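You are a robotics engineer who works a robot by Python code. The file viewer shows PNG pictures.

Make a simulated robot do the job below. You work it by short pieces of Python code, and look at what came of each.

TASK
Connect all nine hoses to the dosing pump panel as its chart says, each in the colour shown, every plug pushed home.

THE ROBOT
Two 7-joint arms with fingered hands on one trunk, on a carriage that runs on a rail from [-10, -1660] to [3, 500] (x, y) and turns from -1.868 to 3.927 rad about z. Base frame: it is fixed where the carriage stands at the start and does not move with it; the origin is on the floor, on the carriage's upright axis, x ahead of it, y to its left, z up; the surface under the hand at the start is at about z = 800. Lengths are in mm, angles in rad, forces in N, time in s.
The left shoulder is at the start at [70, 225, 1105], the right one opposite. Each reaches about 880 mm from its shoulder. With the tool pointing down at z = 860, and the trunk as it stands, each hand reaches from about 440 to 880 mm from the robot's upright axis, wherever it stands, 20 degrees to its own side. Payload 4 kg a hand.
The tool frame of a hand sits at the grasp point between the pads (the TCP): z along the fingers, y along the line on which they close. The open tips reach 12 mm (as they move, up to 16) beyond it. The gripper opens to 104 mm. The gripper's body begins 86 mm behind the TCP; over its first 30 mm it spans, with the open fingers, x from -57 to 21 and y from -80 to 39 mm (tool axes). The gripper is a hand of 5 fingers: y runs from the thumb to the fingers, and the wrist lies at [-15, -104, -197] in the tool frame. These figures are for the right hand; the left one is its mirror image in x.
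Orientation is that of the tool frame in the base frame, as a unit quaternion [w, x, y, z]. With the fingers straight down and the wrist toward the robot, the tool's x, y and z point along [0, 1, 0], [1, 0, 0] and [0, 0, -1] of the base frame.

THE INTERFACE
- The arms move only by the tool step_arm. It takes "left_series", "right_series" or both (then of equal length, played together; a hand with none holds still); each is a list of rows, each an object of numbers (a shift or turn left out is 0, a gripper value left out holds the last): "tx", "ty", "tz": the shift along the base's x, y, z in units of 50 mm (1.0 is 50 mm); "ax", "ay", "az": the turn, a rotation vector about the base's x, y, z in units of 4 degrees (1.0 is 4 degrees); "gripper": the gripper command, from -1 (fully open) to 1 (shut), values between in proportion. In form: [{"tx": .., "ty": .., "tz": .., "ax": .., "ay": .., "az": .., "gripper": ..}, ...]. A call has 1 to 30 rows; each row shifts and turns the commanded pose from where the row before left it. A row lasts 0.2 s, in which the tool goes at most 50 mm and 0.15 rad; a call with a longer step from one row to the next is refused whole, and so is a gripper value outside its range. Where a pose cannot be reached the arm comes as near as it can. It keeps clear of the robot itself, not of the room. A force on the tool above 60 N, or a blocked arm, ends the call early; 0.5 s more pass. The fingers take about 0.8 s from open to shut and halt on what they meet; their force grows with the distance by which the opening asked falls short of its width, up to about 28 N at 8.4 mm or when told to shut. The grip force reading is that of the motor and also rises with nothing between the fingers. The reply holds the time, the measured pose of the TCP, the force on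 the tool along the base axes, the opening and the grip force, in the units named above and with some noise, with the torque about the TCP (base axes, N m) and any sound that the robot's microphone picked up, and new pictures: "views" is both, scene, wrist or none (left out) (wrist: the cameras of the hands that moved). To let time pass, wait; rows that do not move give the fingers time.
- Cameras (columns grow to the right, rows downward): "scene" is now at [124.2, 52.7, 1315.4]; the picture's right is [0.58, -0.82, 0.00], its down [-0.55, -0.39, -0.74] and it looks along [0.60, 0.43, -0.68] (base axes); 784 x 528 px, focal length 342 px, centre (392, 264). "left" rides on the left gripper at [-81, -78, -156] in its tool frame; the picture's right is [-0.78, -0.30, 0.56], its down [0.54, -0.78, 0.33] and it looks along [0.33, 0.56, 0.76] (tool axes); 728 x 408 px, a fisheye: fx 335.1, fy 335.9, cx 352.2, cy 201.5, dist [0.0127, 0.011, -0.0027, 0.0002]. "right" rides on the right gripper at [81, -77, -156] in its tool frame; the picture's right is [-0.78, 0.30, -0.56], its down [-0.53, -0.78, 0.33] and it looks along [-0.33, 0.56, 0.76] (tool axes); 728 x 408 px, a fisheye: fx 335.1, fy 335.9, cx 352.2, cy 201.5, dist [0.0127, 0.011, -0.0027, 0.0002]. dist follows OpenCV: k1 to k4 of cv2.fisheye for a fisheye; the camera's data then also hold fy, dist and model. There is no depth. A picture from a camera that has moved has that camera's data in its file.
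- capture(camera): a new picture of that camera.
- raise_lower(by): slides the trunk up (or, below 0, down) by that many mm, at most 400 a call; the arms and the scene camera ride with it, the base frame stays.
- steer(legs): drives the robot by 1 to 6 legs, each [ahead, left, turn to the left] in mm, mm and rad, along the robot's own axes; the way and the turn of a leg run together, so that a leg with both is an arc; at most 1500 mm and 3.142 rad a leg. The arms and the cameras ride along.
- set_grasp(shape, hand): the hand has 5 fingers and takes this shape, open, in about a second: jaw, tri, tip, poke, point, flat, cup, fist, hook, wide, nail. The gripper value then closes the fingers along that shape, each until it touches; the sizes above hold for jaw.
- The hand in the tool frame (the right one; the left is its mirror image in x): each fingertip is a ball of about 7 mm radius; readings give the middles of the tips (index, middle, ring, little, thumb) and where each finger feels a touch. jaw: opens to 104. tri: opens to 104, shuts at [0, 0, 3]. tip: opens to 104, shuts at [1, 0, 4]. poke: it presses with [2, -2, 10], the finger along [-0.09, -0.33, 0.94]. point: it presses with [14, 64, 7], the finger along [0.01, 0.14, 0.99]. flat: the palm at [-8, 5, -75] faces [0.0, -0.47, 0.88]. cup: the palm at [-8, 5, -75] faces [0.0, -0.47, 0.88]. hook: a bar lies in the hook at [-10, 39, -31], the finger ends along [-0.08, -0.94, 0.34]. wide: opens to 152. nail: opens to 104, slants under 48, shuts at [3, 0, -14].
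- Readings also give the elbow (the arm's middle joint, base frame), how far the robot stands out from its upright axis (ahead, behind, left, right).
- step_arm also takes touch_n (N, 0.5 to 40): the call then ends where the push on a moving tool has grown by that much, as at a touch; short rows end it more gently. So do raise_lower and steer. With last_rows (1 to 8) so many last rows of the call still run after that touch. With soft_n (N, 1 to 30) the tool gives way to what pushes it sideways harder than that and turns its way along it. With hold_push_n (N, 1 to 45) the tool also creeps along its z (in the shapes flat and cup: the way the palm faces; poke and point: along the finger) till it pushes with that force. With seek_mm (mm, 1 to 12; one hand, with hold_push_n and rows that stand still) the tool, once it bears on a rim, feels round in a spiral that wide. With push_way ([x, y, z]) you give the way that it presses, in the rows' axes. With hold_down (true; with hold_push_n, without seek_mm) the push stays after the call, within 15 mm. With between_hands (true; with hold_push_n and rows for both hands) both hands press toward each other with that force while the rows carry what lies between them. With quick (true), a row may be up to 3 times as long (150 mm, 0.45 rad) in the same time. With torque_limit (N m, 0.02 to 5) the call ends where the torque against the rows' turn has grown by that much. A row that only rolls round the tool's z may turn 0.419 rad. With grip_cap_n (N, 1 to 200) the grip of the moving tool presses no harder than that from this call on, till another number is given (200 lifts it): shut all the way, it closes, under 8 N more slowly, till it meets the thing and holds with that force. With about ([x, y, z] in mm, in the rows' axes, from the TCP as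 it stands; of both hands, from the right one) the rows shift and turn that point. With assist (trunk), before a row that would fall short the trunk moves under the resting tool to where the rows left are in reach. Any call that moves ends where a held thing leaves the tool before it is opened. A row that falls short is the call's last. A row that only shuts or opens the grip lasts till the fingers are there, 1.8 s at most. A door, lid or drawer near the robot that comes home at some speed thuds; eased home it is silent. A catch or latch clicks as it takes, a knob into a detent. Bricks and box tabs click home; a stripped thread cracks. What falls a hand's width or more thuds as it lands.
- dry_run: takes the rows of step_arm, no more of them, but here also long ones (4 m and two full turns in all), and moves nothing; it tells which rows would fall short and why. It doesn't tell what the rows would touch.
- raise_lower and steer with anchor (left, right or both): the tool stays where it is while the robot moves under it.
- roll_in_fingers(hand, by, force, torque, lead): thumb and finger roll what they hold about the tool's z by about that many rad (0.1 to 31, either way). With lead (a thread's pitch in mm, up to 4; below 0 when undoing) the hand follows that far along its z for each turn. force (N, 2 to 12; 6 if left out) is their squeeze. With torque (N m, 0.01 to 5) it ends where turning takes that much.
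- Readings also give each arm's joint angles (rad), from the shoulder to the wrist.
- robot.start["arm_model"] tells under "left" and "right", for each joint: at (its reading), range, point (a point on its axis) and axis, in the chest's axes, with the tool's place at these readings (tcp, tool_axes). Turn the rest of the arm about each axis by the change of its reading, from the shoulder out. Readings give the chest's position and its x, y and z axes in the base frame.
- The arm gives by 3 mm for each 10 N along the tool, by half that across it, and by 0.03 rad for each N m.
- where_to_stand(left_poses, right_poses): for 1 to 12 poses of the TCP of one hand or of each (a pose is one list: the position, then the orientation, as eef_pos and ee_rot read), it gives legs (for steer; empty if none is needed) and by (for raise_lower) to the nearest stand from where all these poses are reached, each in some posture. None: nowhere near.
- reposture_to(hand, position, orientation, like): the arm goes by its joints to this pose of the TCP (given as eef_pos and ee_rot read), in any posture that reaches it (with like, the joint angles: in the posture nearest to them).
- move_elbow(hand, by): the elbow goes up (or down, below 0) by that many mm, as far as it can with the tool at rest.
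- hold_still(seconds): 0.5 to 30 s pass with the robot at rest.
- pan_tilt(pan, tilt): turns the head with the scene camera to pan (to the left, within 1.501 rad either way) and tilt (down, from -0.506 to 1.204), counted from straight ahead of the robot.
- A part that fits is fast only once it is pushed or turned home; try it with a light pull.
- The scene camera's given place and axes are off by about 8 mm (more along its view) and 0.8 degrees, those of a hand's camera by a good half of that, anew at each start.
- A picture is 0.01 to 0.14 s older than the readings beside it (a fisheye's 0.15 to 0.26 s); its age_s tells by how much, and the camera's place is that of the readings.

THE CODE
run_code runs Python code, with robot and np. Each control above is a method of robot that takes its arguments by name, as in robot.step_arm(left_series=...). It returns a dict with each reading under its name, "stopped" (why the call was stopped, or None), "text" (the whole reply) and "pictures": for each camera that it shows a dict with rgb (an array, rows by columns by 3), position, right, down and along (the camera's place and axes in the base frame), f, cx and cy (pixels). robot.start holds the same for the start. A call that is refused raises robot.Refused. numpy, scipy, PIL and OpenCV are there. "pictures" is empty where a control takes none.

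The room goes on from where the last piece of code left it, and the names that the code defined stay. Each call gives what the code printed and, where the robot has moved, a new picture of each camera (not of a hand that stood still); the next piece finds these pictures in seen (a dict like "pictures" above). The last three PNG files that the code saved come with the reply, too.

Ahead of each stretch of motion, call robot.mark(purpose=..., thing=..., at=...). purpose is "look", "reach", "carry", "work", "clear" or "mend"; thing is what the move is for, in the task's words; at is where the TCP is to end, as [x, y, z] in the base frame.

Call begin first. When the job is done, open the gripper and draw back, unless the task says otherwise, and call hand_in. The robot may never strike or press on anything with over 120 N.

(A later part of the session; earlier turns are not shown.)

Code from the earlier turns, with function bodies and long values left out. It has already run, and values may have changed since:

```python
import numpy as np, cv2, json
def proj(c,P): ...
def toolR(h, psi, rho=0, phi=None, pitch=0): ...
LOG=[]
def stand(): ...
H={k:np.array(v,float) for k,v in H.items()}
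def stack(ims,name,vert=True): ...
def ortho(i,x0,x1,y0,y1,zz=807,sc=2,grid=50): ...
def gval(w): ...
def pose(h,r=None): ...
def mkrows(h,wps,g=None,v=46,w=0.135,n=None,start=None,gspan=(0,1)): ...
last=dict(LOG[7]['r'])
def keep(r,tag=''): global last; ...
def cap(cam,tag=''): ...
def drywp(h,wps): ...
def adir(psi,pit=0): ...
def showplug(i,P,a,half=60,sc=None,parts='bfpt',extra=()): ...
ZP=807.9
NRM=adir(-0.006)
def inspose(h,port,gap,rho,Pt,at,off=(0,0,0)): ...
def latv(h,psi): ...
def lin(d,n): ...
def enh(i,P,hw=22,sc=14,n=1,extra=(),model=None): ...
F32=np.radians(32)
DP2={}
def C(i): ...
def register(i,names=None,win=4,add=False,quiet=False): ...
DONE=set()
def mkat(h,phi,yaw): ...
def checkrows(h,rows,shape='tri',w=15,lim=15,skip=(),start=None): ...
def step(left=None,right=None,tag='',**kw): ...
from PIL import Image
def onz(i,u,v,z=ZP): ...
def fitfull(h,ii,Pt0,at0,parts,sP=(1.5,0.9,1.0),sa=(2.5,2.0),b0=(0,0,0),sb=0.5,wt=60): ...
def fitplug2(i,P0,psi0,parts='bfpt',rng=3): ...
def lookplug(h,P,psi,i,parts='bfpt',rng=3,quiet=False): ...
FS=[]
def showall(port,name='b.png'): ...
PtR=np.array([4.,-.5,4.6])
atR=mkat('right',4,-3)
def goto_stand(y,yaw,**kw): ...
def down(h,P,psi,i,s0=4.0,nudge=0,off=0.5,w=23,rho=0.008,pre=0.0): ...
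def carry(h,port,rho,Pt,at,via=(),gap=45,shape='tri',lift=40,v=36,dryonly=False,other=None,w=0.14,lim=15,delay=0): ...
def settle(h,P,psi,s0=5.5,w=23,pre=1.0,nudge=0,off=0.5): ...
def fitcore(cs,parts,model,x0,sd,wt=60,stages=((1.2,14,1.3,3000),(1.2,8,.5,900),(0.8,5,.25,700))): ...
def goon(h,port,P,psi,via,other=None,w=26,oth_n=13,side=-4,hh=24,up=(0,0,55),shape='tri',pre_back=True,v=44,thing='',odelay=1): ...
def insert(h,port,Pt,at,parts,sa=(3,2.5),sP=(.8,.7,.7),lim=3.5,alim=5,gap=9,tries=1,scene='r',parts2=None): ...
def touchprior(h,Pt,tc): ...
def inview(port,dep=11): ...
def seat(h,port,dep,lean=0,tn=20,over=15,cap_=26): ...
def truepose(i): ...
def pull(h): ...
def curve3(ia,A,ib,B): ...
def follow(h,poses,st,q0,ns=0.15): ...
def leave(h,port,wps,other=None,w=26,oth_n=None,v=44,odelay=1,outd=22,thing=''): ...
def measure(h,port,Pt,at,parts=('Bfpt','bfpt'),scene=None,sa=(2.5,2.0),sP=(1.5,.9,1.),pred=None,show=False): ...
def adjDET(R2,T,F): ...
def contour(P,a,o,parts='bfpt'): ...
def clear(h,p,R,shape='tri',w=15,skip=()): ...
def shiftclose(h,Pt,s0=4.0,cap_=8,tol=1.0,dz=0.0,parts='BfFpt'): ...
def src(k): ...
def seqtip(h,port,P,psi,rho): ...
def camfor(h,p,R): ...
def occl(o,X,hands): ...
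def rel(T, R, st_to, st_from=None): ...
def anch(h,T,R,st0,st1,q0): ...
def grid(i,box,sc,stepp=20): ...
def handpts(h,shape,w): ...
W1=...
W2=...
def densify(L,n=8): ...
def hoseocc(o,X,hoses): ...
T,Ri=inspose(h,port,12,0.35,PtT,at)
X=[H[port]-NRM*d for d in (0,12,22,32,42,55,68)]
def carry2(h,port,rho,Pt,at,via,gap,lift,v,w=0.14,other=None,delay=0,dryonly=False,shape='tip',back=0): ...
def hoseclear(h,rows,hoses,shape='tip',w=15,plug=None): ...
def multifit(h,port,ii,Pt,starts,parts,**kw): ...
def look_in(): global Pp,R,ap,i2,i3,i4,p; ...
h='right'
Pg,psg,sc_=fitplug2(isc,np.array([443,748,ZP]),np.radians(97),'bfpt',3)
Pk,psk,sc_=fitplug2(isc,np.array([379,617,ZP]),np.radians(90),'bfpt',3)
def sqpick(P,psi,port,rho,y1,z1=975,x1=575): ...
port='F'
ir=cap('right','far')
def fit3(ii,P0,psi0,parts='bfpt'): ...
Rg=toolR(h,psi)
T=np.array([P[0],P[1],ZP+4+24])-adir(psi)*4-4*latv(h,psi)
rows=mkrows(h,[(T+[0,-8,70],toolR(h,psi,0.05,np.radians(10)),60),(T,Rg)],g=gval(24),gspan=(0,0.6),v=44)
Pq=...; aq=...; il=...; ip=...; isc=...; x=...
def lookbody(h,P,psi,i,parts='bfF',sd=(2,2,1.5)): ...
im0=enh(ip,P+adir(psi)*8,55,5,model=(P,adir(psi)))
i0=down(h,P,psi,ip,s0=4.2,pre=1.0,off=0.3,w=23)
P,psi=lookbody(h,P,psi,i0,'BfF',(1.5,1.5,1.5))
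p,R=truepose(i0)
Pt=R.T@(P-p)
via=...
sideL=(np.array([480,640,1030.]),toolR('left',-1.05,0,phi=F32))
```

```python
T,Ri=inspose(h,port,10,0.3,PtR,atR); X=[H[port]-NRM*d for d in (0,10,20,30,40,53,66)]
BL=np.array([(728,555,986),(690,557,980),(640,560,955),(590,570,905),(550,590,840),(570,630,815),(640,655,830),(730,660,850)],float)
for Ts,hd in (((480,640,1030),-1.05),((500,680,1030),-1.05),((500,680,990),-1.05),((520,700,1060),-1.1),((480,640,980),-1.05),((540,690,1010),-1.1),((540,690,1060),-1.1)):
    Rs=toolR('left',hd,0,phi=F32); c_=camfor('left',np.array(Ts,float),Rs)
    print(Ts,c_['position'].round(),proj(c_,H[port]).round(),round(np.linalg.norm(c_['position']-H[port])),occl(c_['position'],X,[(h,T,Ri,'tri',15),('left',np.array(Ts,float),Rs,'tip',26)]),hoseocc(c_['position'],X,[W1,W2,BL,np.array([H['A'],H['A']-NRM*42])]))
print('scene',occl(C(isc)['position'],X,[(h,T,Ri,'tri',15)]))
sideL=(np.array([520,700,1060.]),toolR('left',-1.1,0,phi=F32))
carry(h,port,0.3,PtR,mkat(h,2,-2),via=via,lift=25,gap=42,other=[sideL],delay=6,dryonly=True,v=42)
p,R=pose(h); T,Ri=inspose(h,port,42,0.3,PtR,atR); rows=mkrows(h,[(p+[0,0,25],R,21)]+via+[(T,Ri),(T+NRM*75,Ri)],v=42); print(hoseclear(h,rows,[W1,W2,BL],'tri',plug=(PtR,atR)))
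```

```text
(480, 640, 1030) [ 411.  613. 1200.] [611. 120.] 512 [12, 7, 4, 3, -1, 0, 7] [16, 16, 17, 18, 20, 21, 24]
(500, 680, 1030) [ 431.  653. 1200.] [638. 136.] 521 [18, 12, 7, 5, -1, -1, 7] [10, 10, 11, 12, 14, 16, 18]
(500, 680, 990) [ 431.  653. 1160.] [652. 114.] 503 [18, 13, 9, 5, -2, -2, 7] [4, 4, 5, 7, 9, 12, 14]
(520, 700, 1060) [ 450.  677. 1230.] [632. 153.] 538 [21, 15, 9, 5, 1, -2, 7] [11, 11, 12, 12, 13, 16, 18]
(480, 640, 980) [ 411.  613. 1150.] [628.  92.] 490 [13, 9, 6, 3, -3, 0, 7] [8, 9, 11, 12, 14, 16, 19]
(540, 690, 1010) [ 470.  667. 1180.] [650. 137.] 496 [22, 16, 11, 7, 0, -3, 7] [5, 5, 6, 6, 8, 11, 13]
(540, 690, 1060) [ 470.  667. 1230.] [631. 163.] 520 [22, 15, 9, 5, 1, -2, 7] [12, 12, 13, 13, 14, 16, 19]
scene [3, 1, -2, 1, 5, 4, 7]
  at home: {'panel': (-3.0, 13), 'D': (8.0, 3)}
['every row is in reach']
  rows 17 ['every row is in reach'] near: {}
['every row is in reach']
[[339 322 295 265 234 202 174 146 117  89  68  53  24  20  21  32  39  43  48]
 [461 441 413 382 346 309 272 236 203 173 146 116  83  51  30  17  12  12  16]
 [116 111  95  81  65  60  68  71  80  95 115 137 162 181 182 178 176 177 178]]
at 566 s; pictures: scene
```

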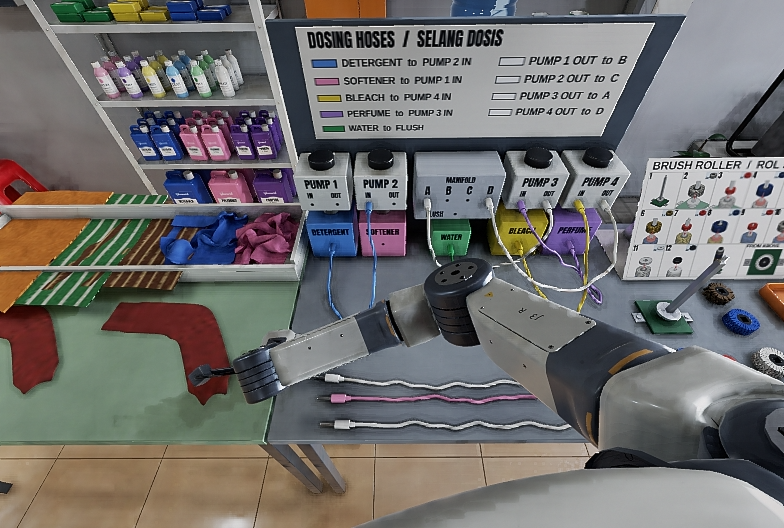

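```python
sideL=(np.array([520,680,1050.]),toolR('left',-1.08,0,phi=F32))
p,R=pose(h); d=-(R@mkat(h,4,0))*0.8-R[:,1]*0.8; d[2]=-1.0
r=step(right=lin(d,1)+[dict(gripper=1.0)],grip_cap_n=8); tc=r['right_touch']; i=cap(h,'shut'); print(tc)
Fx=fitfull(h,[i],np.array([3.8,-0.5,4.7]),mkat(h,4,0),['BfF'],sP=(1.2,.7,.4),sa=(1,1.5)); Pt=Fx['Pt']
dep=None; FS.clear()
try:
    assert tc and tc[0] and tc[1] and tc[4] and abs(Pt[0])<5.0
    Pt=touchprior(h,Pt,tc)+[0,0,0.5]; at=mkat(h,2,-2)
    r=carry(h,port,0.3,Pt,at,via=via,lift=25,gap=42,other=[sideL],delay=6,v=42)
    if not r['stopped']:
        dep,F=insert(h,port,Pt,at,('BfFpt','bfpt'),parts2=('bfpt','bfpt'),scene=None,sa=(4,3))
finally: showall(port)
```

```text
right t 567.9 p [444.6, 738.0, 811.8] F [0.4, 0.5, 2.9] T [0.01, -0.03, 0.02] w 11.0 gf 8.4 q [ 1.02 -0.02 -1.8   1.36  0.39 -1.35  1.88] elb [405.0, 396.8, 1108.8] stop: None
    ['right_touch: [[8.6, 6.6, 4.8], [-10.3, 9.1, 5.9], -, -, [0.3, -8.2, 2.8]]', "right joints allow a turn about the tool's z of: [0.698, -1.571]"]
[[8.6, 6.6, 4.8], [-10.3, 9.1, 5.9], None, None, [0.3, -8.2, 2.8]]
  fit [ 4.57 -0.97  4.79  4.08 -0.33  0.   -0.    0.  ] sc [0.32]
left t 571.8 p [521.1, 678.8, 1051.5] F [-0.5, -0.9, 0.0] T [0.0, -0.01, 0.0] w 25.4 gf 0.1 q [ 1.09  0.69 -1.27  2.05  0.58 -1.19  1.75] elb [181.2, 986.9, 1170.4] stop: None
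    ['right_touch: [[9.3, 5.6, 3.5], [-7.5, 6.6, 4.1], -, -, [-0.6, -8.3, 4.3]]', "left joints allow a turn about the tool's z of: [1.047, -1.745]", "right joints allow a turn about the tool's z of: [1.047, -1.92]"]
right t 571.8 p [679.4, 343.2, 957.2] F [-0.5, 0.4, 0.2] T [0.02, -0.01, -0.04] w 9.8 gf 8.3 q [ 1.13  0.71 -1.18  1.31  0.99 -1.82  2.42] elb [429.1, 162.0, 1185.0] stop: None
    ['right_touch: [[9.3, 5.6, 3.5], [-7.5, 6.6, 4.1], -, -, [-0.6, -8.3, 4.3]]', "left joints allow a turn about the tool's z of: [1.047, -1.745]", "right joints allow a turn about the tool's z of: [1.047, -1.92]"]
  reg 332 right ['B', 'C'] shift [ 1.51 -0.71  0.15] rot [ 0.45 -0.22 -0.18] rms 0.09
  fit [ 5.06 -1.27  4.29  4.35 -4.35  0.3  -0.03  0.28] sc [0.45 0.34]
  t 571.8 tip-hole [-41.08   3.47  -0.64] axis err deg [ 3.05 -1.29]
right t 573.1 p [711.4, 344.8, 956.7] F [-0.9, 0.6, -0.3] T [-0.01, 0.0, -0.02] w 9.8 gf 8.0 q [ 1.16  0.65 -1.17  1.15  0.96 -1.78  2.39] elb [439.5, 184.9, 1187.9] stop: None
    ['right_touch: [[8.8, 5.7, 4.3], [-6.7, 7.0, 4.5], -, -, [0.1, -7.9, 4.0]]', "right joints allow a turn about the tool's z of: [1.047, -1.92]"]
  no holes in 334
  pred-cam [1.77 0.26 0.4 ] read-cam [0.73 1.69 0.23]
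  fit [ 4.98 -1.31  4.41  4.34 -4.2   0.04 -0.14  0.26] sc [0.43 0.37]
  t 573.1 tip-hole [-10.82  -0.45  -0.61] axis err deg [-0.23 -0.42]
right t 575.8 p [734.2, 344.9, 957.0] F [1.3, 0.6, 0.0] T [-0.01, 0.0, 0.01] w 9.9 gf 8.2 q [ 1.19  0.59 -1.18  1.02  0.93 -1.75  2.32] elb [449.3, 203.9, 1191.0] stop: stopped in row 10 (right hand): the force on the tool changed by as much as was asked; the commanded pose now lies on the row's line, as far along as the tool got
    ['right_touch: [[10.1, 6.4, 5.4], [-7.2, 6.8, 4.4], -, -, [0.5, -7.3, 4.0]]', "right joints allow a turn about the tool's z of: [0.698, -1.92]", "stopped in row 10 (right hand): the force on the tool changed by as much as was asked; the commanded pose now lies on the row's line, as far along as the tool got"]
  depth 12.0
at 576 s; pictures: scene, right, left, b.png
```

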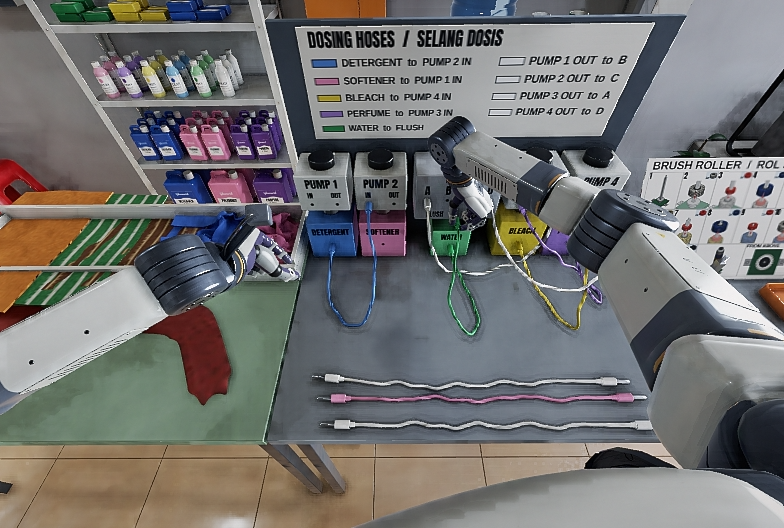

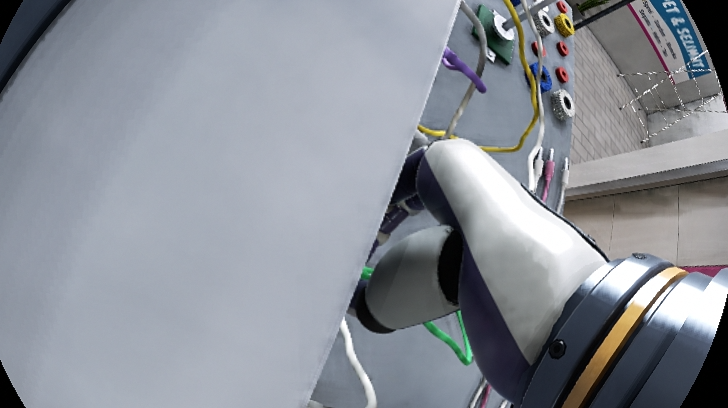

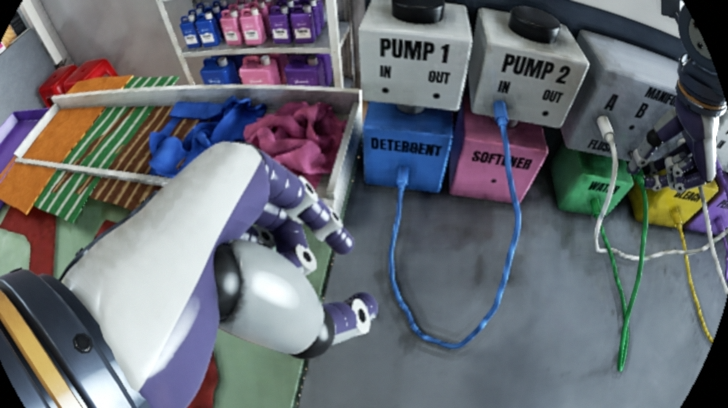

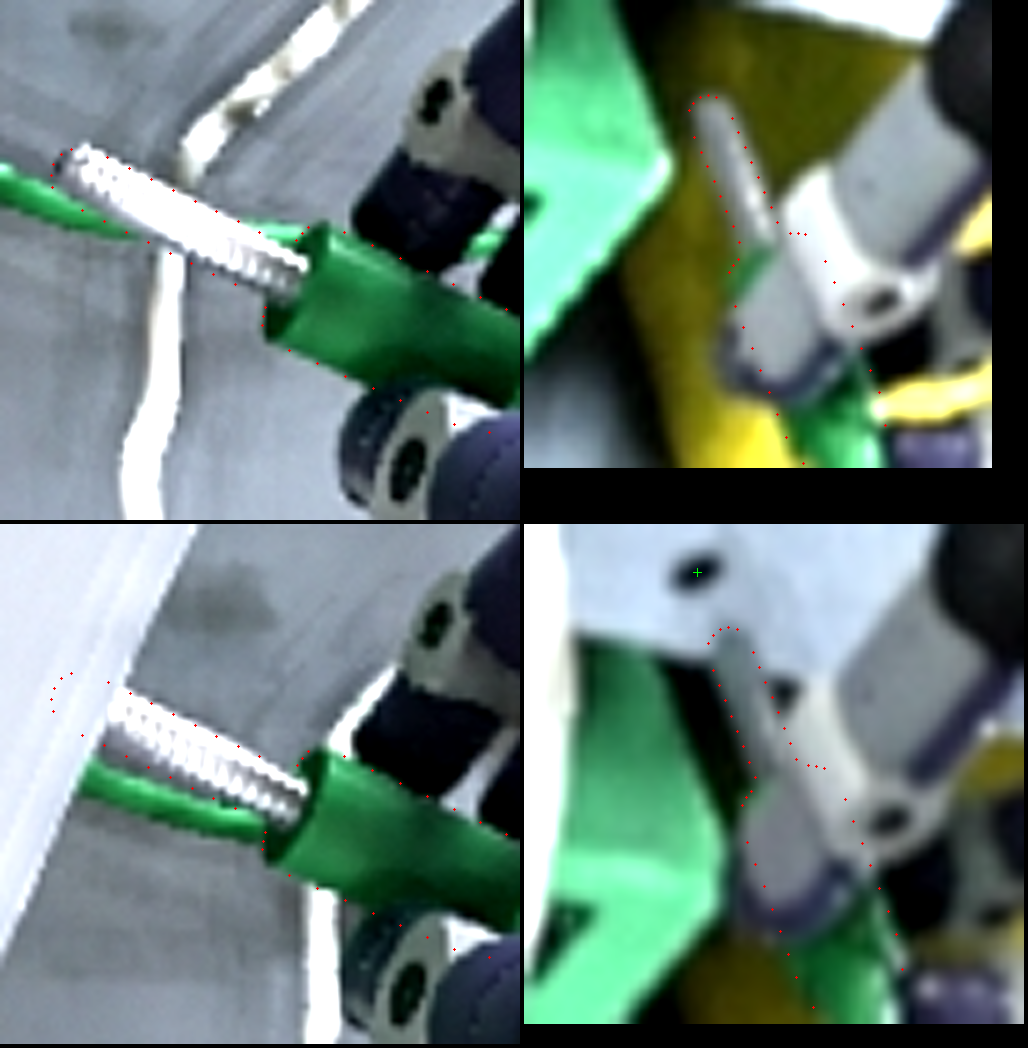

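```python
sn=seat(h,port,dep,lean=6,cap_=24)
if sn: pf=pull(h)
inview(port,30)
```

```text
right t 578.1 p [756.7, 342.3, 957.1] F [-6.7, -0.7, 1.5] T [0.01, 0.02, -0.09] w 7.9 gf 24.2 q [ 1.19  0.56 -1.17  0.96  0.87 -1.68  2.35] elb [448.6, 213.4, 1188.1] stop: stopped in row 7 (right hand): the force on the tool changed by as much as was asked; the commanded pose now lies on the row's line, as far along as the tool got
    ['right_touch: [[7.7, 5.9, 4.5], [-9.8, 7.1, 3.1], -, -, [-4.8, -8.7, 3.7]]', "right joints allow a turn about the tool's z of: [0.524, -1.92]", 'heard: snap', "stopped in row 7 (right hand): the force on the tool changed by as much as was asked; the commanded pose now lies on the row's line, as far along as the tool got"]
  SNAP
right t 579.3 p [754.6, 343.4, 957.0] F [5.2, -1.8, 1.8] T [-0.03, 0.02, 0.0] w 7.9 gf 24.3 q [ 1.18  0.58 -1.17  1.01  0.86 -1.68  2.37] elb [448.8, 207.8, 1191.0] stop: None
    ['left_mean force: [-0.01, -0.28, 0.22]', 'right_mean force: [4.19, -0.68, 1.99]', 'right_touch: [[7.3, 6.1, 4.9], [-9.9, 6.3, 2.7], -, -, [-3.3, -8.2, 3.6]]', "right joints allow a turn about the tool's z of: [0.698, -2.094]"]
  pull force 4.2
at 579 s; pictures: scene, right, a.png
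```

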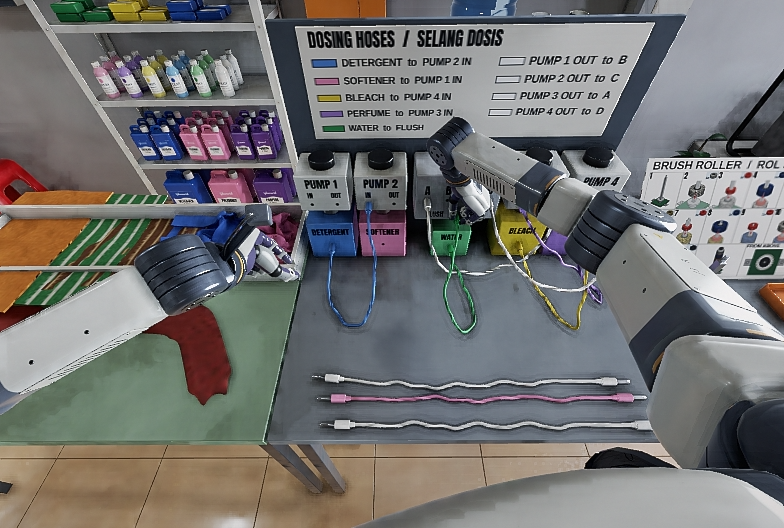

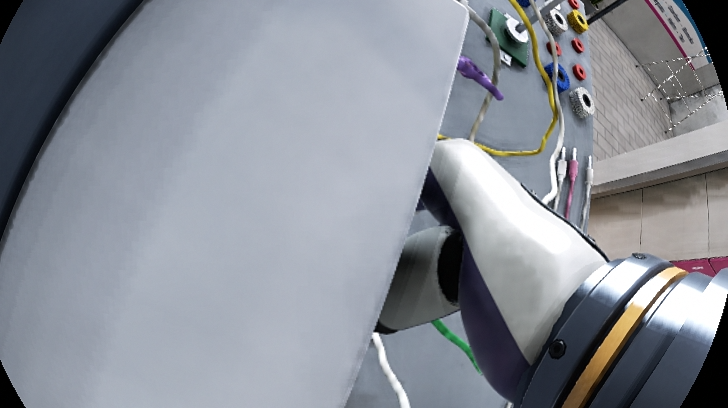

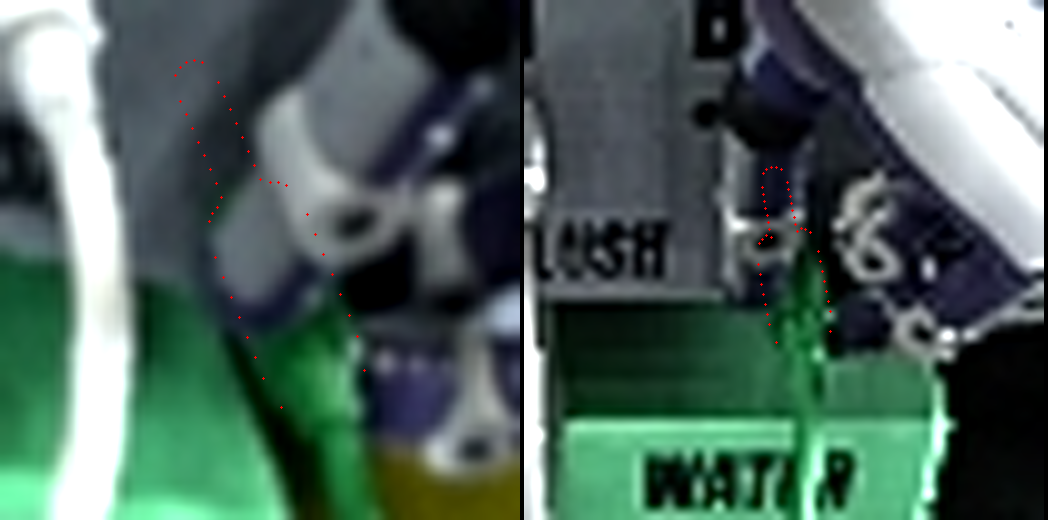

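```python
DONE.add('F'); isc=cap('scene','far'); register(isc,win=3)
P,psi,sc_=fitplug2(isc,Pk,np.radians(89),'bfpt',2); print(P,np.degrees(psi),sc_)
sideL=(np.array([500,985,1050.]),toolR('left',-1.08,0,phi=F32))
r=goon(h,'F',P,psi,[(np.array([520,440,1020.]),toolR(h,0.7,0.25,np.radians(18)),70)],other=[sideL],w=24,oth_n=8,odelay=0,up=(5,-10,60),thing='pink hose plug')
if r is not None and not r['stopped']:
    THING='pink hose plug to PUMP 1 IN'; port='1I'
    P,psi,Pt=settle(h,P,psi,s0=4.2,off=0.3); print('s',Pt@mkat(h,4,0))
```

```text
reg 338 scene ['1I', '1O', '2O', 'SOF'] shift [ 0.07 -0.2  -0.03] rot [-0.07  0.24  0.15] rms 0.08
[378.88 611.92 807.9 ] 89.04757031625294 0.6166292755674083
20
  rows 20 ['n/a'] near: {'panel': (1.0, 0, 0), 'D': (3.0, 2, 3)}
every row is in reach
left t 584.6 p [498.9, 984.4, 1050.8] F [-0.5, 0.4, 0.2] T [0.03, -0.02, 0.01] w 25.4 gf 0.0 q [ 1.09  1.22 -1.2   1.66  1.4  -0.67  0.81] elb [27.2, 1054.3, 1234.5] stop: None
    ["left joints allow a turn about the tool's z of: [2.094, -2.618]", "right joints allow a turn about the tool's z of: [1.047, -4.538]"]
right t 584.6 p [373.2, 608.3, 836.4] F [0.1, 0.1, 0.1] T [0.02, -0.04, -0.06] w 26.6 gf 0.1 q [ 0.96  0.26 -1.85  1.92  0.28 -1.71  2.14] elb [412.3, 303.5, 1095.0] stop: None
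    ["left joints allow a turn about the tool's z of: [2.094, -2.618]", "right joints allow a turn about the tool's z of: [1.047, -4.538]"]
  plug [379.04 612.48 807.9 ] psi 91.9 sc 0.42 in tool [ 1.71  6.52 28.3 ] bias [-0.65  0.63 -0.36]
right t 585.9 p [380.7, 605.9, 815.8] F [0.0, -0.2, 0.7] T [-0.02, 0.03, 0.0] w 21.8 gf 0.1 q [ 0.94  0.28 -1.87  1.87  0.24 -1.61  2.11] elb [410.2, 294.1, 1089.8] stop: None
    ["right joints allow a turn about the tool's z of: [1.222, -4.712]"]
right t 587.2 p [380.8, 606.5, 812.8] F [-0.3, 0.8, 0.2] T [0.01, 0.02, -0.01] w 22.6 gf 0.1 q [ 0.94  0.28 -1.87  1.87  0.24 -1.61  2.11] elb [410.0, 296.4, 1089.4] stop: stopped in row 4 (right hand): the force on the tool changed by as much as was asked; the commanded pose now lies on the row's line, as far along as the tool got
    ["right joints allow a turn about the tool's z of: [1.222, -4.712]", "stopped in row 4 (right hand): the force on the tool changed by as much as was asked; the commanded pose now lies on the row's line, as far along as the tool got"]
  plug [379.48 611.86 807.9 ] psi 92.8 sc 0.36 in tool [ 3.91 -0.34  5.73] bias [-0.81  1.08  0.55]
s 4.296495843903558
at 587 s; pictures: scene, right, left, a.png
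```

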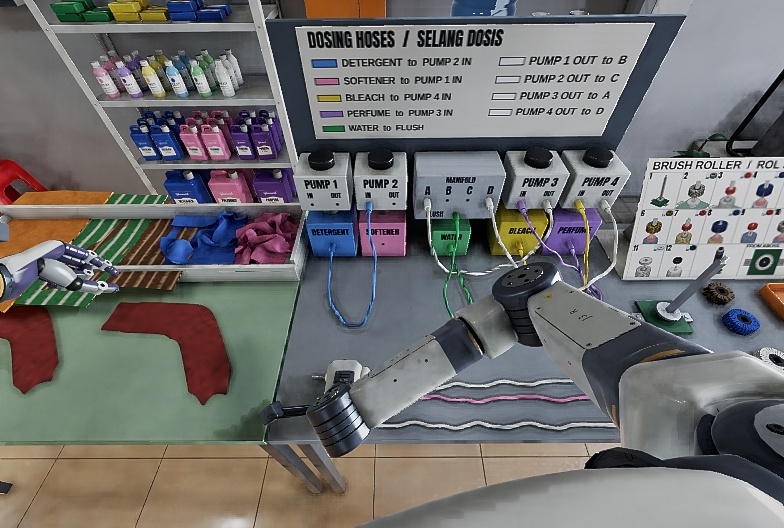

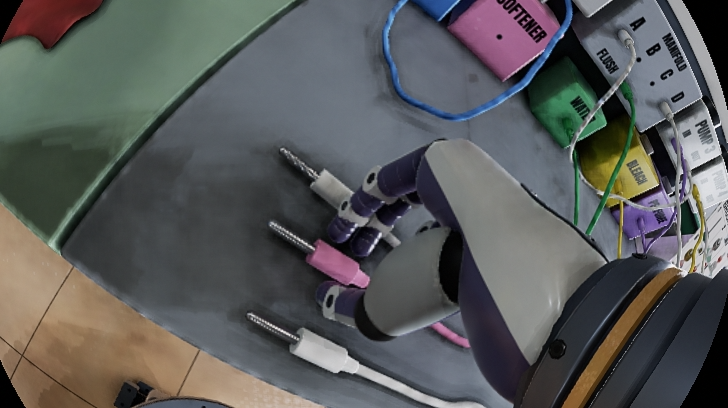

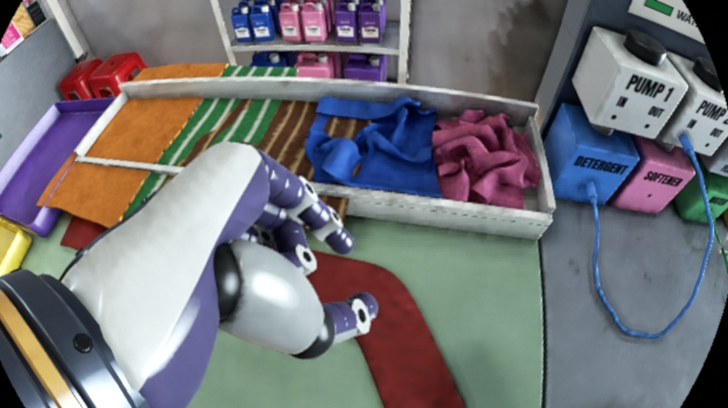

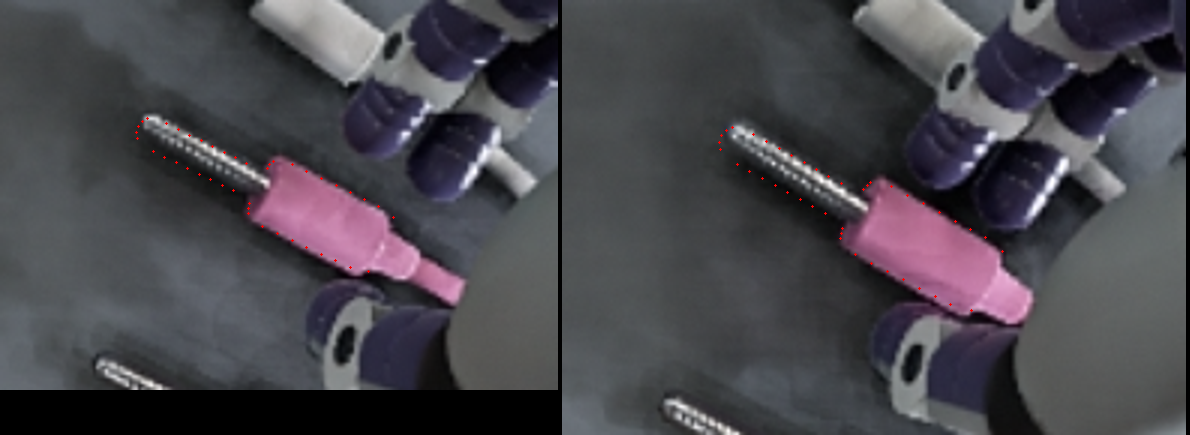

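```python
via=[(np.array([400,690,875.]),toolR(h,1.35,0.2,pitch=0.15),40),(np.array([490,735,965.]),toolR(h,0.75,0.55,pitch=0.22),55),(np.array([610,700,988.]),toolR(h,0.15,0.8,pitch=0.1),40)]
carry(h,port,0.85,PtR,mkat(h,2,-2),via=via,lift=25,gap=45,dryonly=True,v=40)
T,Ri=inspose(h,port,10,0.85,PtR,atR); X=[H[port]-NRM*d for d in (0,10,20,30,40,53,66)]; c_=camfor('left',*pose('left'))
print(proj(c_,H[port]),occl(c_['position'],X,[(h,T,Ri,'tri',15)]),occl(C(isc)['position'],X,[(h,T,Ri,'tri',15)]))
p,R=pose(h); T,Ri=inspose(h,port,45,0.85,PtR,atR); rows=mkrows(h,[(p+[0,0,25],R,21)]+via+[(T,Ri),(T+NRM*75,Ri)],v=42); print(hoseclear(h,rows,[BL],'tri',plug=(PtR,atR)))
```

```text
at home: {'panel': (1.0, 13)}
['right hand would fall short: row 7 (row 7: the arm is stretched; short by 30.0 mm and 0.0 rad; no clear posture reaches the last pose from here; it does with the tool turned by [0.349, -0.262, -0.279] rad about the base axes; with assist the robot looks for a place from which the rows are in reach)']
  rows 16 ['every row is in reach'] near: {}
['every row is in reach']
[612.58 117.17] [24, 18, 11, 4, -2, -1, 7] [6, 3, 1, 3, 6, 5, 7]
[[119 119 122 127 129 130 133 134 131 123 112 101  87  73  59  51  48  48]]
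at 587 s; pictures: scene
```

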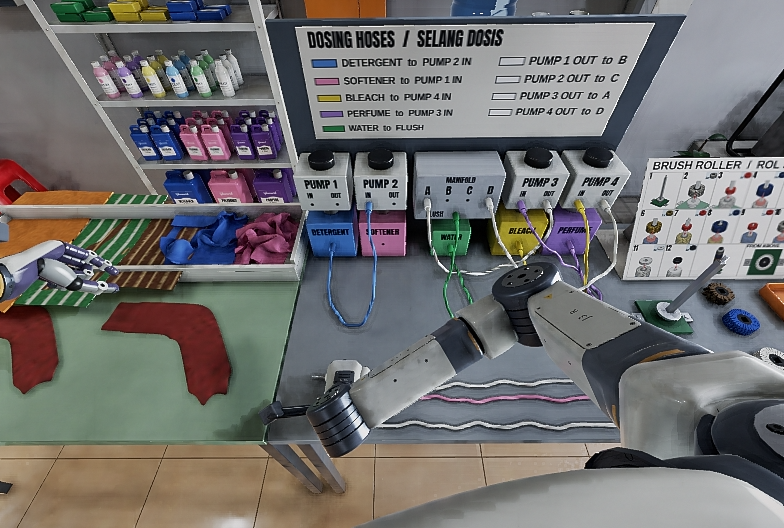

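```python
for rho in (0.85,1.0,1.1,1.2):
    T,Ri=inspose(h,port,45,rho,PtR,mkat(h,2,-3)); Te,_=inspose(h,port,-15,rho,PtR,mkat(h,2,-3)); Th,Rh=inspose(h,port,-45,rho,PtR,mkat(h,9,-3))
    print(rho,{k:v for k,v in clear(h,Th-NRM*15,Rh,'tri',13).items() if v[0]<25}); drywp(h,[(v_[0],v_[1]) for v_ in via]+[(T,Ri),(Te,Ri),(Th,Rh)])
    print('  ',[follow(h,[(T,Ri),(Te,Ri),(Th,Rh)],st,[1.2,.5,-1.2,1.2,1.2,-1.5,2.4])[1][j][3].round(2) for st in (stand(),(497,.45,1290),(497,.55,1290)) for j in (0,1)])
```

```text
0.85 {'panel': (3.0, 0)}
['right hand would fall short: row 5, 6 (row 5: the arm is stretched; short by 16.0 mm and 0.0 rad; no clear posture reaches the last pose from here; it does with the tool turned by [0.349, -0.297, -0.262] rad about the base axes; with assist the robot looks for a place from which the rows are in reach)']
   [np.float64(0.43), np.float64(0.43), np.float64(0.67), np.float64(0.58), np.float64(0.88), np.float64(0.82)]
1.0 {'panel': (3.0, 0)}
['right hand would fall short: row 6 (row 6: joint 4 at its end (1 is at the shoulder); short by 31.0 mm and 0.122 rad; the last pose is in reach with the trunk moved by -100.0 mm; with assist the robot looks for a place from which the rows are in reach)']
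   [np.float64(0.04), np.float64(0.08), np.float64(0.78), np.float64(0.71), np.float64(0.96), np.float64(0.9)]
1.1 {'panel': (3.0, 0)}
['every row is in reach']
   [np.float64(0.28), np.float64(0.03), np.float64(0.83), np.float64(0.77), np.float64(1.0), np.float64(0.94)]
1.2 {'panel': (3.0, 0), '2I': (20.0, 17)}
['every row is in reach']
   [np.float64(0.4), np.float64(0.12), np.float64(0.86), np.float64(0.8), np.float64(1.02), np.float64(0.97)]
at 587 s; pictures: scene
```

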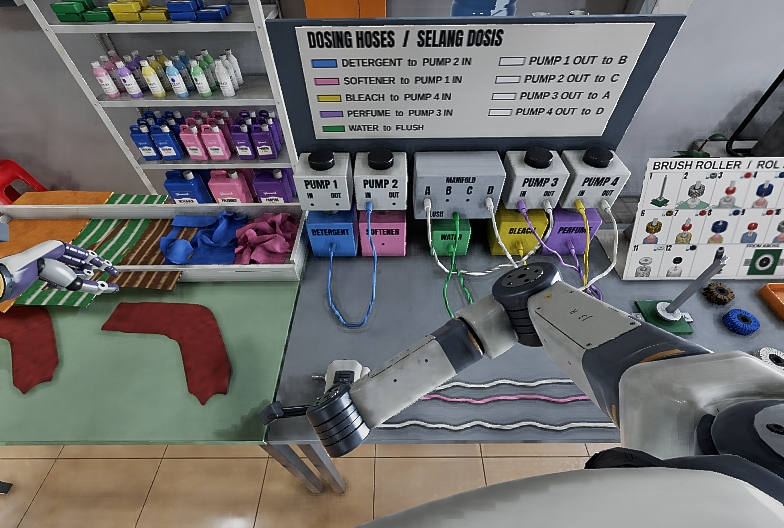

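```python
goto_stand(497,0.49,anchor='both'); print(pose(h)[0],pose('left')[0],last['right_ft_force'],last['right_joint angles'])
i0=cap(h,'open'); register(i0,win=6,quiet=True); P,psi=lookbody(h,P,np.radians(90),i0,'BfF',(2,2,2)); p,R=truepose(i0); Pt=R.T@(P-p); print('s',Pt@mkat(h,4,0),p)
Image.fromarray(showplug(i0,P,adir(psi))).save('a.png')
rho=0.95; T,Ri=inspose(h,port,45,rho,PtR,mkat(h,2,-3)); Te,_=inspose(h,port,-15,rho,PtR,mkat(h,2,-3)); Th,Rh=inspose(h,port,-45,rho,PtR,mkat(h,9,-3)); drywp(h,[(v_[0],v_[1]) for v_ in via]+[(T,Ri),(Te,Ri),(Th,Rh)])
carry(h,port,rho,PtR,mkat(h,2,-2),via=via,lift=25,gap=45,dryonly=True,v=40)
```

```text
stand [3.0, 498.4, 0.492] [2.6, 495.8, 1291.4] None
[381.2 606.  813.2] [ 499.   984.  1051.2] [-0.1, 0.2, -0.7] [0.895, 0.494, -1.859, 2.009, 0.188, -1.67, 2.225]
  body [378.07 611.52  90.61] [0.49] in tool [ 4.39 -2.08  5.29]
s 4.747570702187211 [380.34 606.82 812.84]
['every row is in reach']
  at home: {'panel': (-1.0, 13)}
['every row is in reach']
  rows 16 ['every row is in reach'] near: {}
['every row is in reach']
at 590 s; pictures: scene, a.png
```

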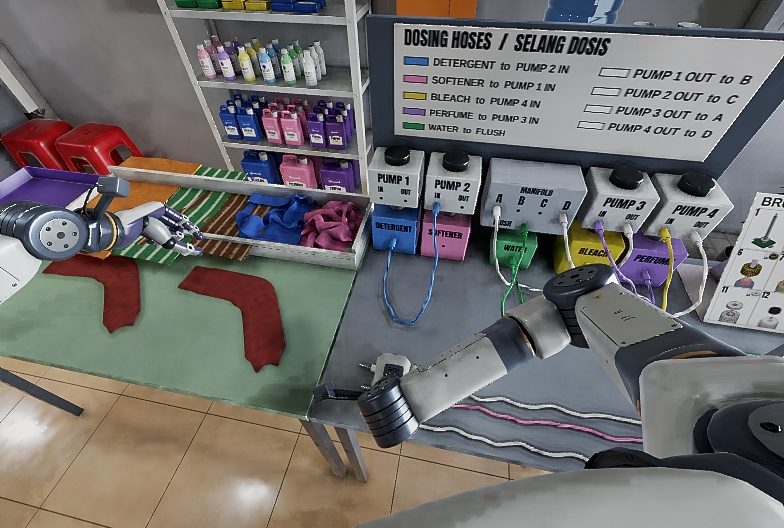

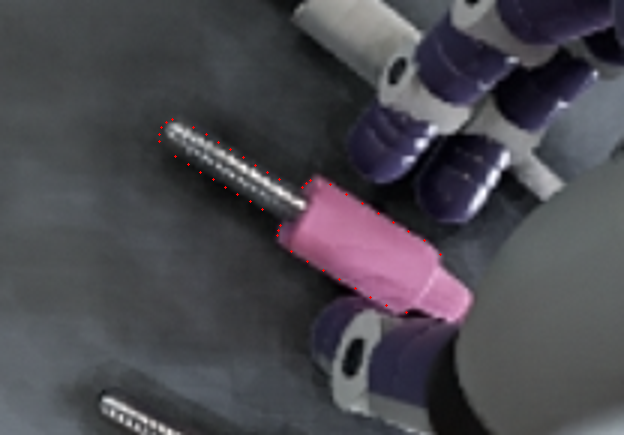

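```python
def grab(h,Pt,s0=4.0,dz=1.4,cap_=8):
    p,R=pose(h); at0=mkat(h,4,0); d=(R@at0)*np.clip(Pt@at0-s0,-3,3)+R[:,1]*np.clip(Pt[1]+0.6,-2,2); d[2]=-dz
    r=step(**{h:lin(d,1)+[dict(gripper=1.0)]},grip_cap_n=cap_); tc=r[h+'_touch']; i=cap(h,'shut'); sg=1 if h=='right' else -1
    Fx=fitfull(h,[i],np.array([sg*(s0-.3),-0.5,4.9]),at0,['BfF'],sP=(1.2,.7,.3),sa=(1,1.5)); return tc,Fx['Pt']
tc,Pt=grab(h,Pt,4.0,1.6); print(tc)
dep=None; FS.clear()
try:
    assert tc and tc[0] and tc[1] and tc[4] and abs(Pt[0])<5.2
    Pt=touchprior(h,Pt,tc)+[0,0,0.5]; at=mkat(h,2.5,-2)
    r=carry(h,port,rho,Pt,at,via=via,lift=25,gap=45,v=40)
    if not r['stopped']:
        dep,F=insert(h,port,Pt,at,('BfFpt','bfpt'),parts2=('bfpt','bfpt'),scene='r',sa=(3.5,3))
        if dep and dep>9.5:
            sn=seat(h,port,dep,lean=6,cap_=24)
            if sn: pf=pull(h)
finally: showall(port)
```

```text
right t 590.9 p [379.3, 608.6, 812.2] F [-0.8, 0.0, 3.7] T [0.0, 0.01, -0.02] w 7.1 gf 8.6 q [ 0.89  0.49 -1.86  2.01  0.19 -1.67  2.23] elb [446.8, 316.7, 1098.8] stop: None
    ['right_touch: [[9.4, 5.5, 5.9], [-8.7, 7.1, 5.5], -, -, [1.3, -7.7, 3.9]]', "right joints allow a turn about the tool's z of: [1.047, -6.283]"]
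  fit [ 3.48 -1.92  5.    4.17 -0.96 -0.03 -0.01 -0.01] sc [0.4]
[[9.4, 5.5, 5.9], [-8.7, 7.1, 5.5], None, None, [1.3, -7.7, 3.9]]
right t 594.6 p [680.5, 685.3, 986.7] F [0.2, -0.5, -0.7] T [-0.02, 0.01, 0.04] w 7.5 gf 8.6 q [ 0.98  0.46 -0.79  1.23  1.06 -1.52  2.62] elb [474.3, 333.6, 1127.7] stop: None
    ['right_touch: [[8.5, 6.3, 5.0], [-9.2, 7.2, 3.6], -, -, [0.1, -7.5, 4.0]]', "right joints allow a turn about the tool's z of: [0.873, -6.283]"]
  reg 344 right ['1O'] shift [0.5  0.34 0.13] rot [-0.   -0.15 -0.05] rms 0.01
  fit [ 3.67 -1.42  5.18  3.07 -3.78 -0.01  1.    0.36] sc [0.46 0.49 0.57]
  t 594.6 tip-hole [-44.43   2.06   0.06] axis err deg [1.5  1.09]
right t 596.5 p [717.1, 684.8, 986.9] F [-0.3, 0.3, -0.6] T [-0.01, -0.03, 0.0] w 7.5 gf 8.0 q [ 1.05  0.41 -0.78  1.03  1.06 -1.51  2.53] elb [475.3, 358.4, 1142.3] stop: None
    ['right_touch: [[8.4, 6.5, 5.8], [-8.7, 6.7, 4.0], -, -, [1.0, -8.6, 3.8]]', "right joints allow a turn about the tool's z of: [0.698, -3.665]"]
  no holes in 347
  pred-cam [-0.05 -0.09  0.49] read-cam [ 1.05 -0.81 -0.49]
  fit [ 3.7  -1.7   5.64  3.38 -2.77  0.36  0.22 -0.87] sc [0.48 0.41 0.51]
  t 596.5 tip-hole [-8.5  0.5 -2. ] axis err deg [-0.49 -0.79]
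right t 599.0 p [738.2, 684.1, 988.4] F [0.9, -0.2, 0.4] T [0.02, 0.0, 0.01] w 7.3 gf 8.4 q [ 1.09  0.37 -0.78  0.9   1.05 -1.48  2.44] elb [483.5, 370.4, 1157.0] stop: stopped in row 9 (right hand): the force on the tool changed by as much as was asked; the commanded pose now lies on the row's line, as far along as the tool got
    ['right_touch: [[8.5, 6.5, 5.3], [-8.2, 7.6, 3.6], -, -, [0.9, -7.5, 4.4]]', "right joints allow a turn about the tool's z of: [0.524, -3.316]", "stopped in row 9 (right hand): the force on the tool changed by as much as was asked; the commanded pose now lies on the row's line, as far along as the tool got"]
  depth 12.6
right t 600.9 p [761.0, 683.0, 989.3] F [-17.7, -3.6, 1.8] T [0.0, 0.15, -0.02] w 5.4 gf 24.2 q [ 1.12  0.35 -0.79  0.83  1.   -1.42  2.47] elb [481.3, 380.6, 1161.0] stop: None
    ['right_touch: [[5.8, 4.8, 6.0], [-7.9, 5.8, 5.1], -, -, [-4.6, -7.0, 4.7]]', "right joints allow a turn about the tool's z of: [0.349, -3.142]", 'heard: snap']
  SNAP
right t 602.2 p [757.9, 681.2, 990.0] F [2.8, -2.3, 2.7] T [-0.03, 0.01, -0.02] w 7.2 gf 4.8 q [ 1.09  0.37 -0.78  0.92  0.98 -1.43  2.52] elb [481.6, 368.4, 1155.5] stop: None
    ['left_mean force: [-0.18, -0.28, -0.22]', 'right_mean force: [2.46, -1.47, 2.02]', 'right_touch: [[7.7, 4.2, 7.0], [-9.7, 6.5, 4.6], -, -, [-1.7, -8.4, 6.2]]', "right joints allow a turn about the tool's z of: [0.524, -3.316]"]
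  pull force 2.5
at 602 s; pictures: scene, right, b.png
```

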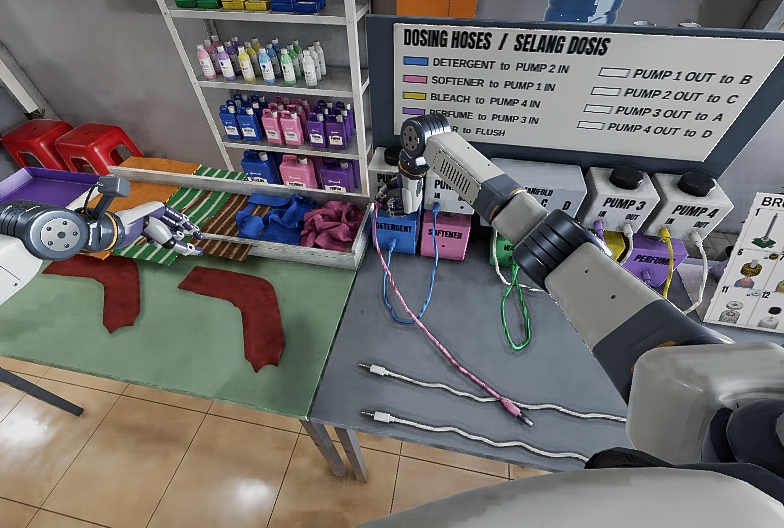

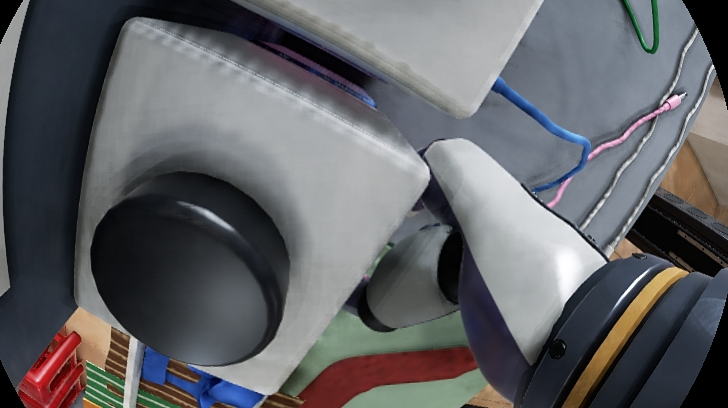

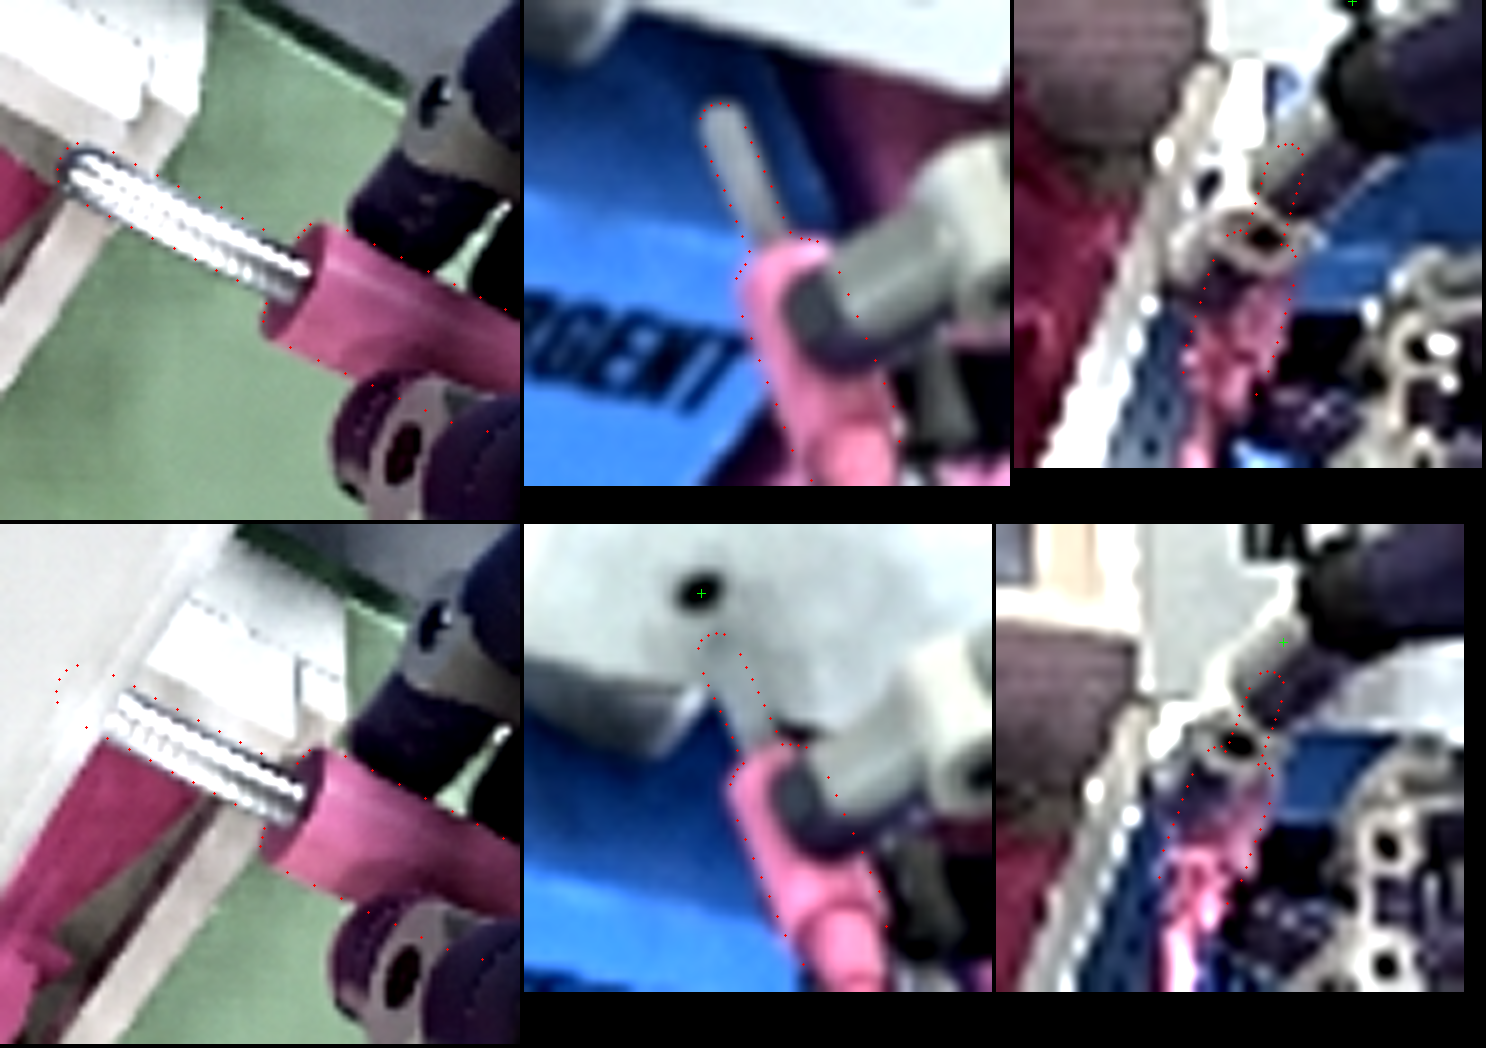

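```python
DONE.add('1I'); isc=cap('scene','far'); register(isc,win=3); il=cap('left','far'); register(il,win=4); ir=cap('right','far')
Pa=onz(isc,511,407); Pb=onz(isc,531,424); psi=np.arctan2(*(Pb-Pa)[[1,0]]); print(Pa,Pb,np.degrees(psi))
x=fit3([isc,ir],Pa+[0,0,2],psi); Pq=x[:3]; aq=adir(*np.radians(x[3:]))
stack([ortho(isc,280,600,100,700,sc=2),enh(isc,Pq,36,9,n=4,model=(Pq,aq))],'a.png',False); Image.fromarray(enh(il,H['1I']-NRM*14,24,12,n=3,model=(H['1I']-NRM*14,NRM))).save('b.png')
```

```text
reg 350 scene ['2O', 'SOF'] shift [-0.12 -0.15 -0.12] rot [-0.26  0.17  0.06] rms 0.01
  reg 351 left ['SOF'] shift [-0.25 -0.2   0.01] rot [-0.14  0.24  0.18] rms 0.03
[393.41 352.05 807.9 ] [368.01 315.83 807.9 ] -125.03409220940702
[ 391.85  351.91  809.05 -122.92   -1.05] [0.58 0.53]
at 602 s; pictures: a.png, b.png
```

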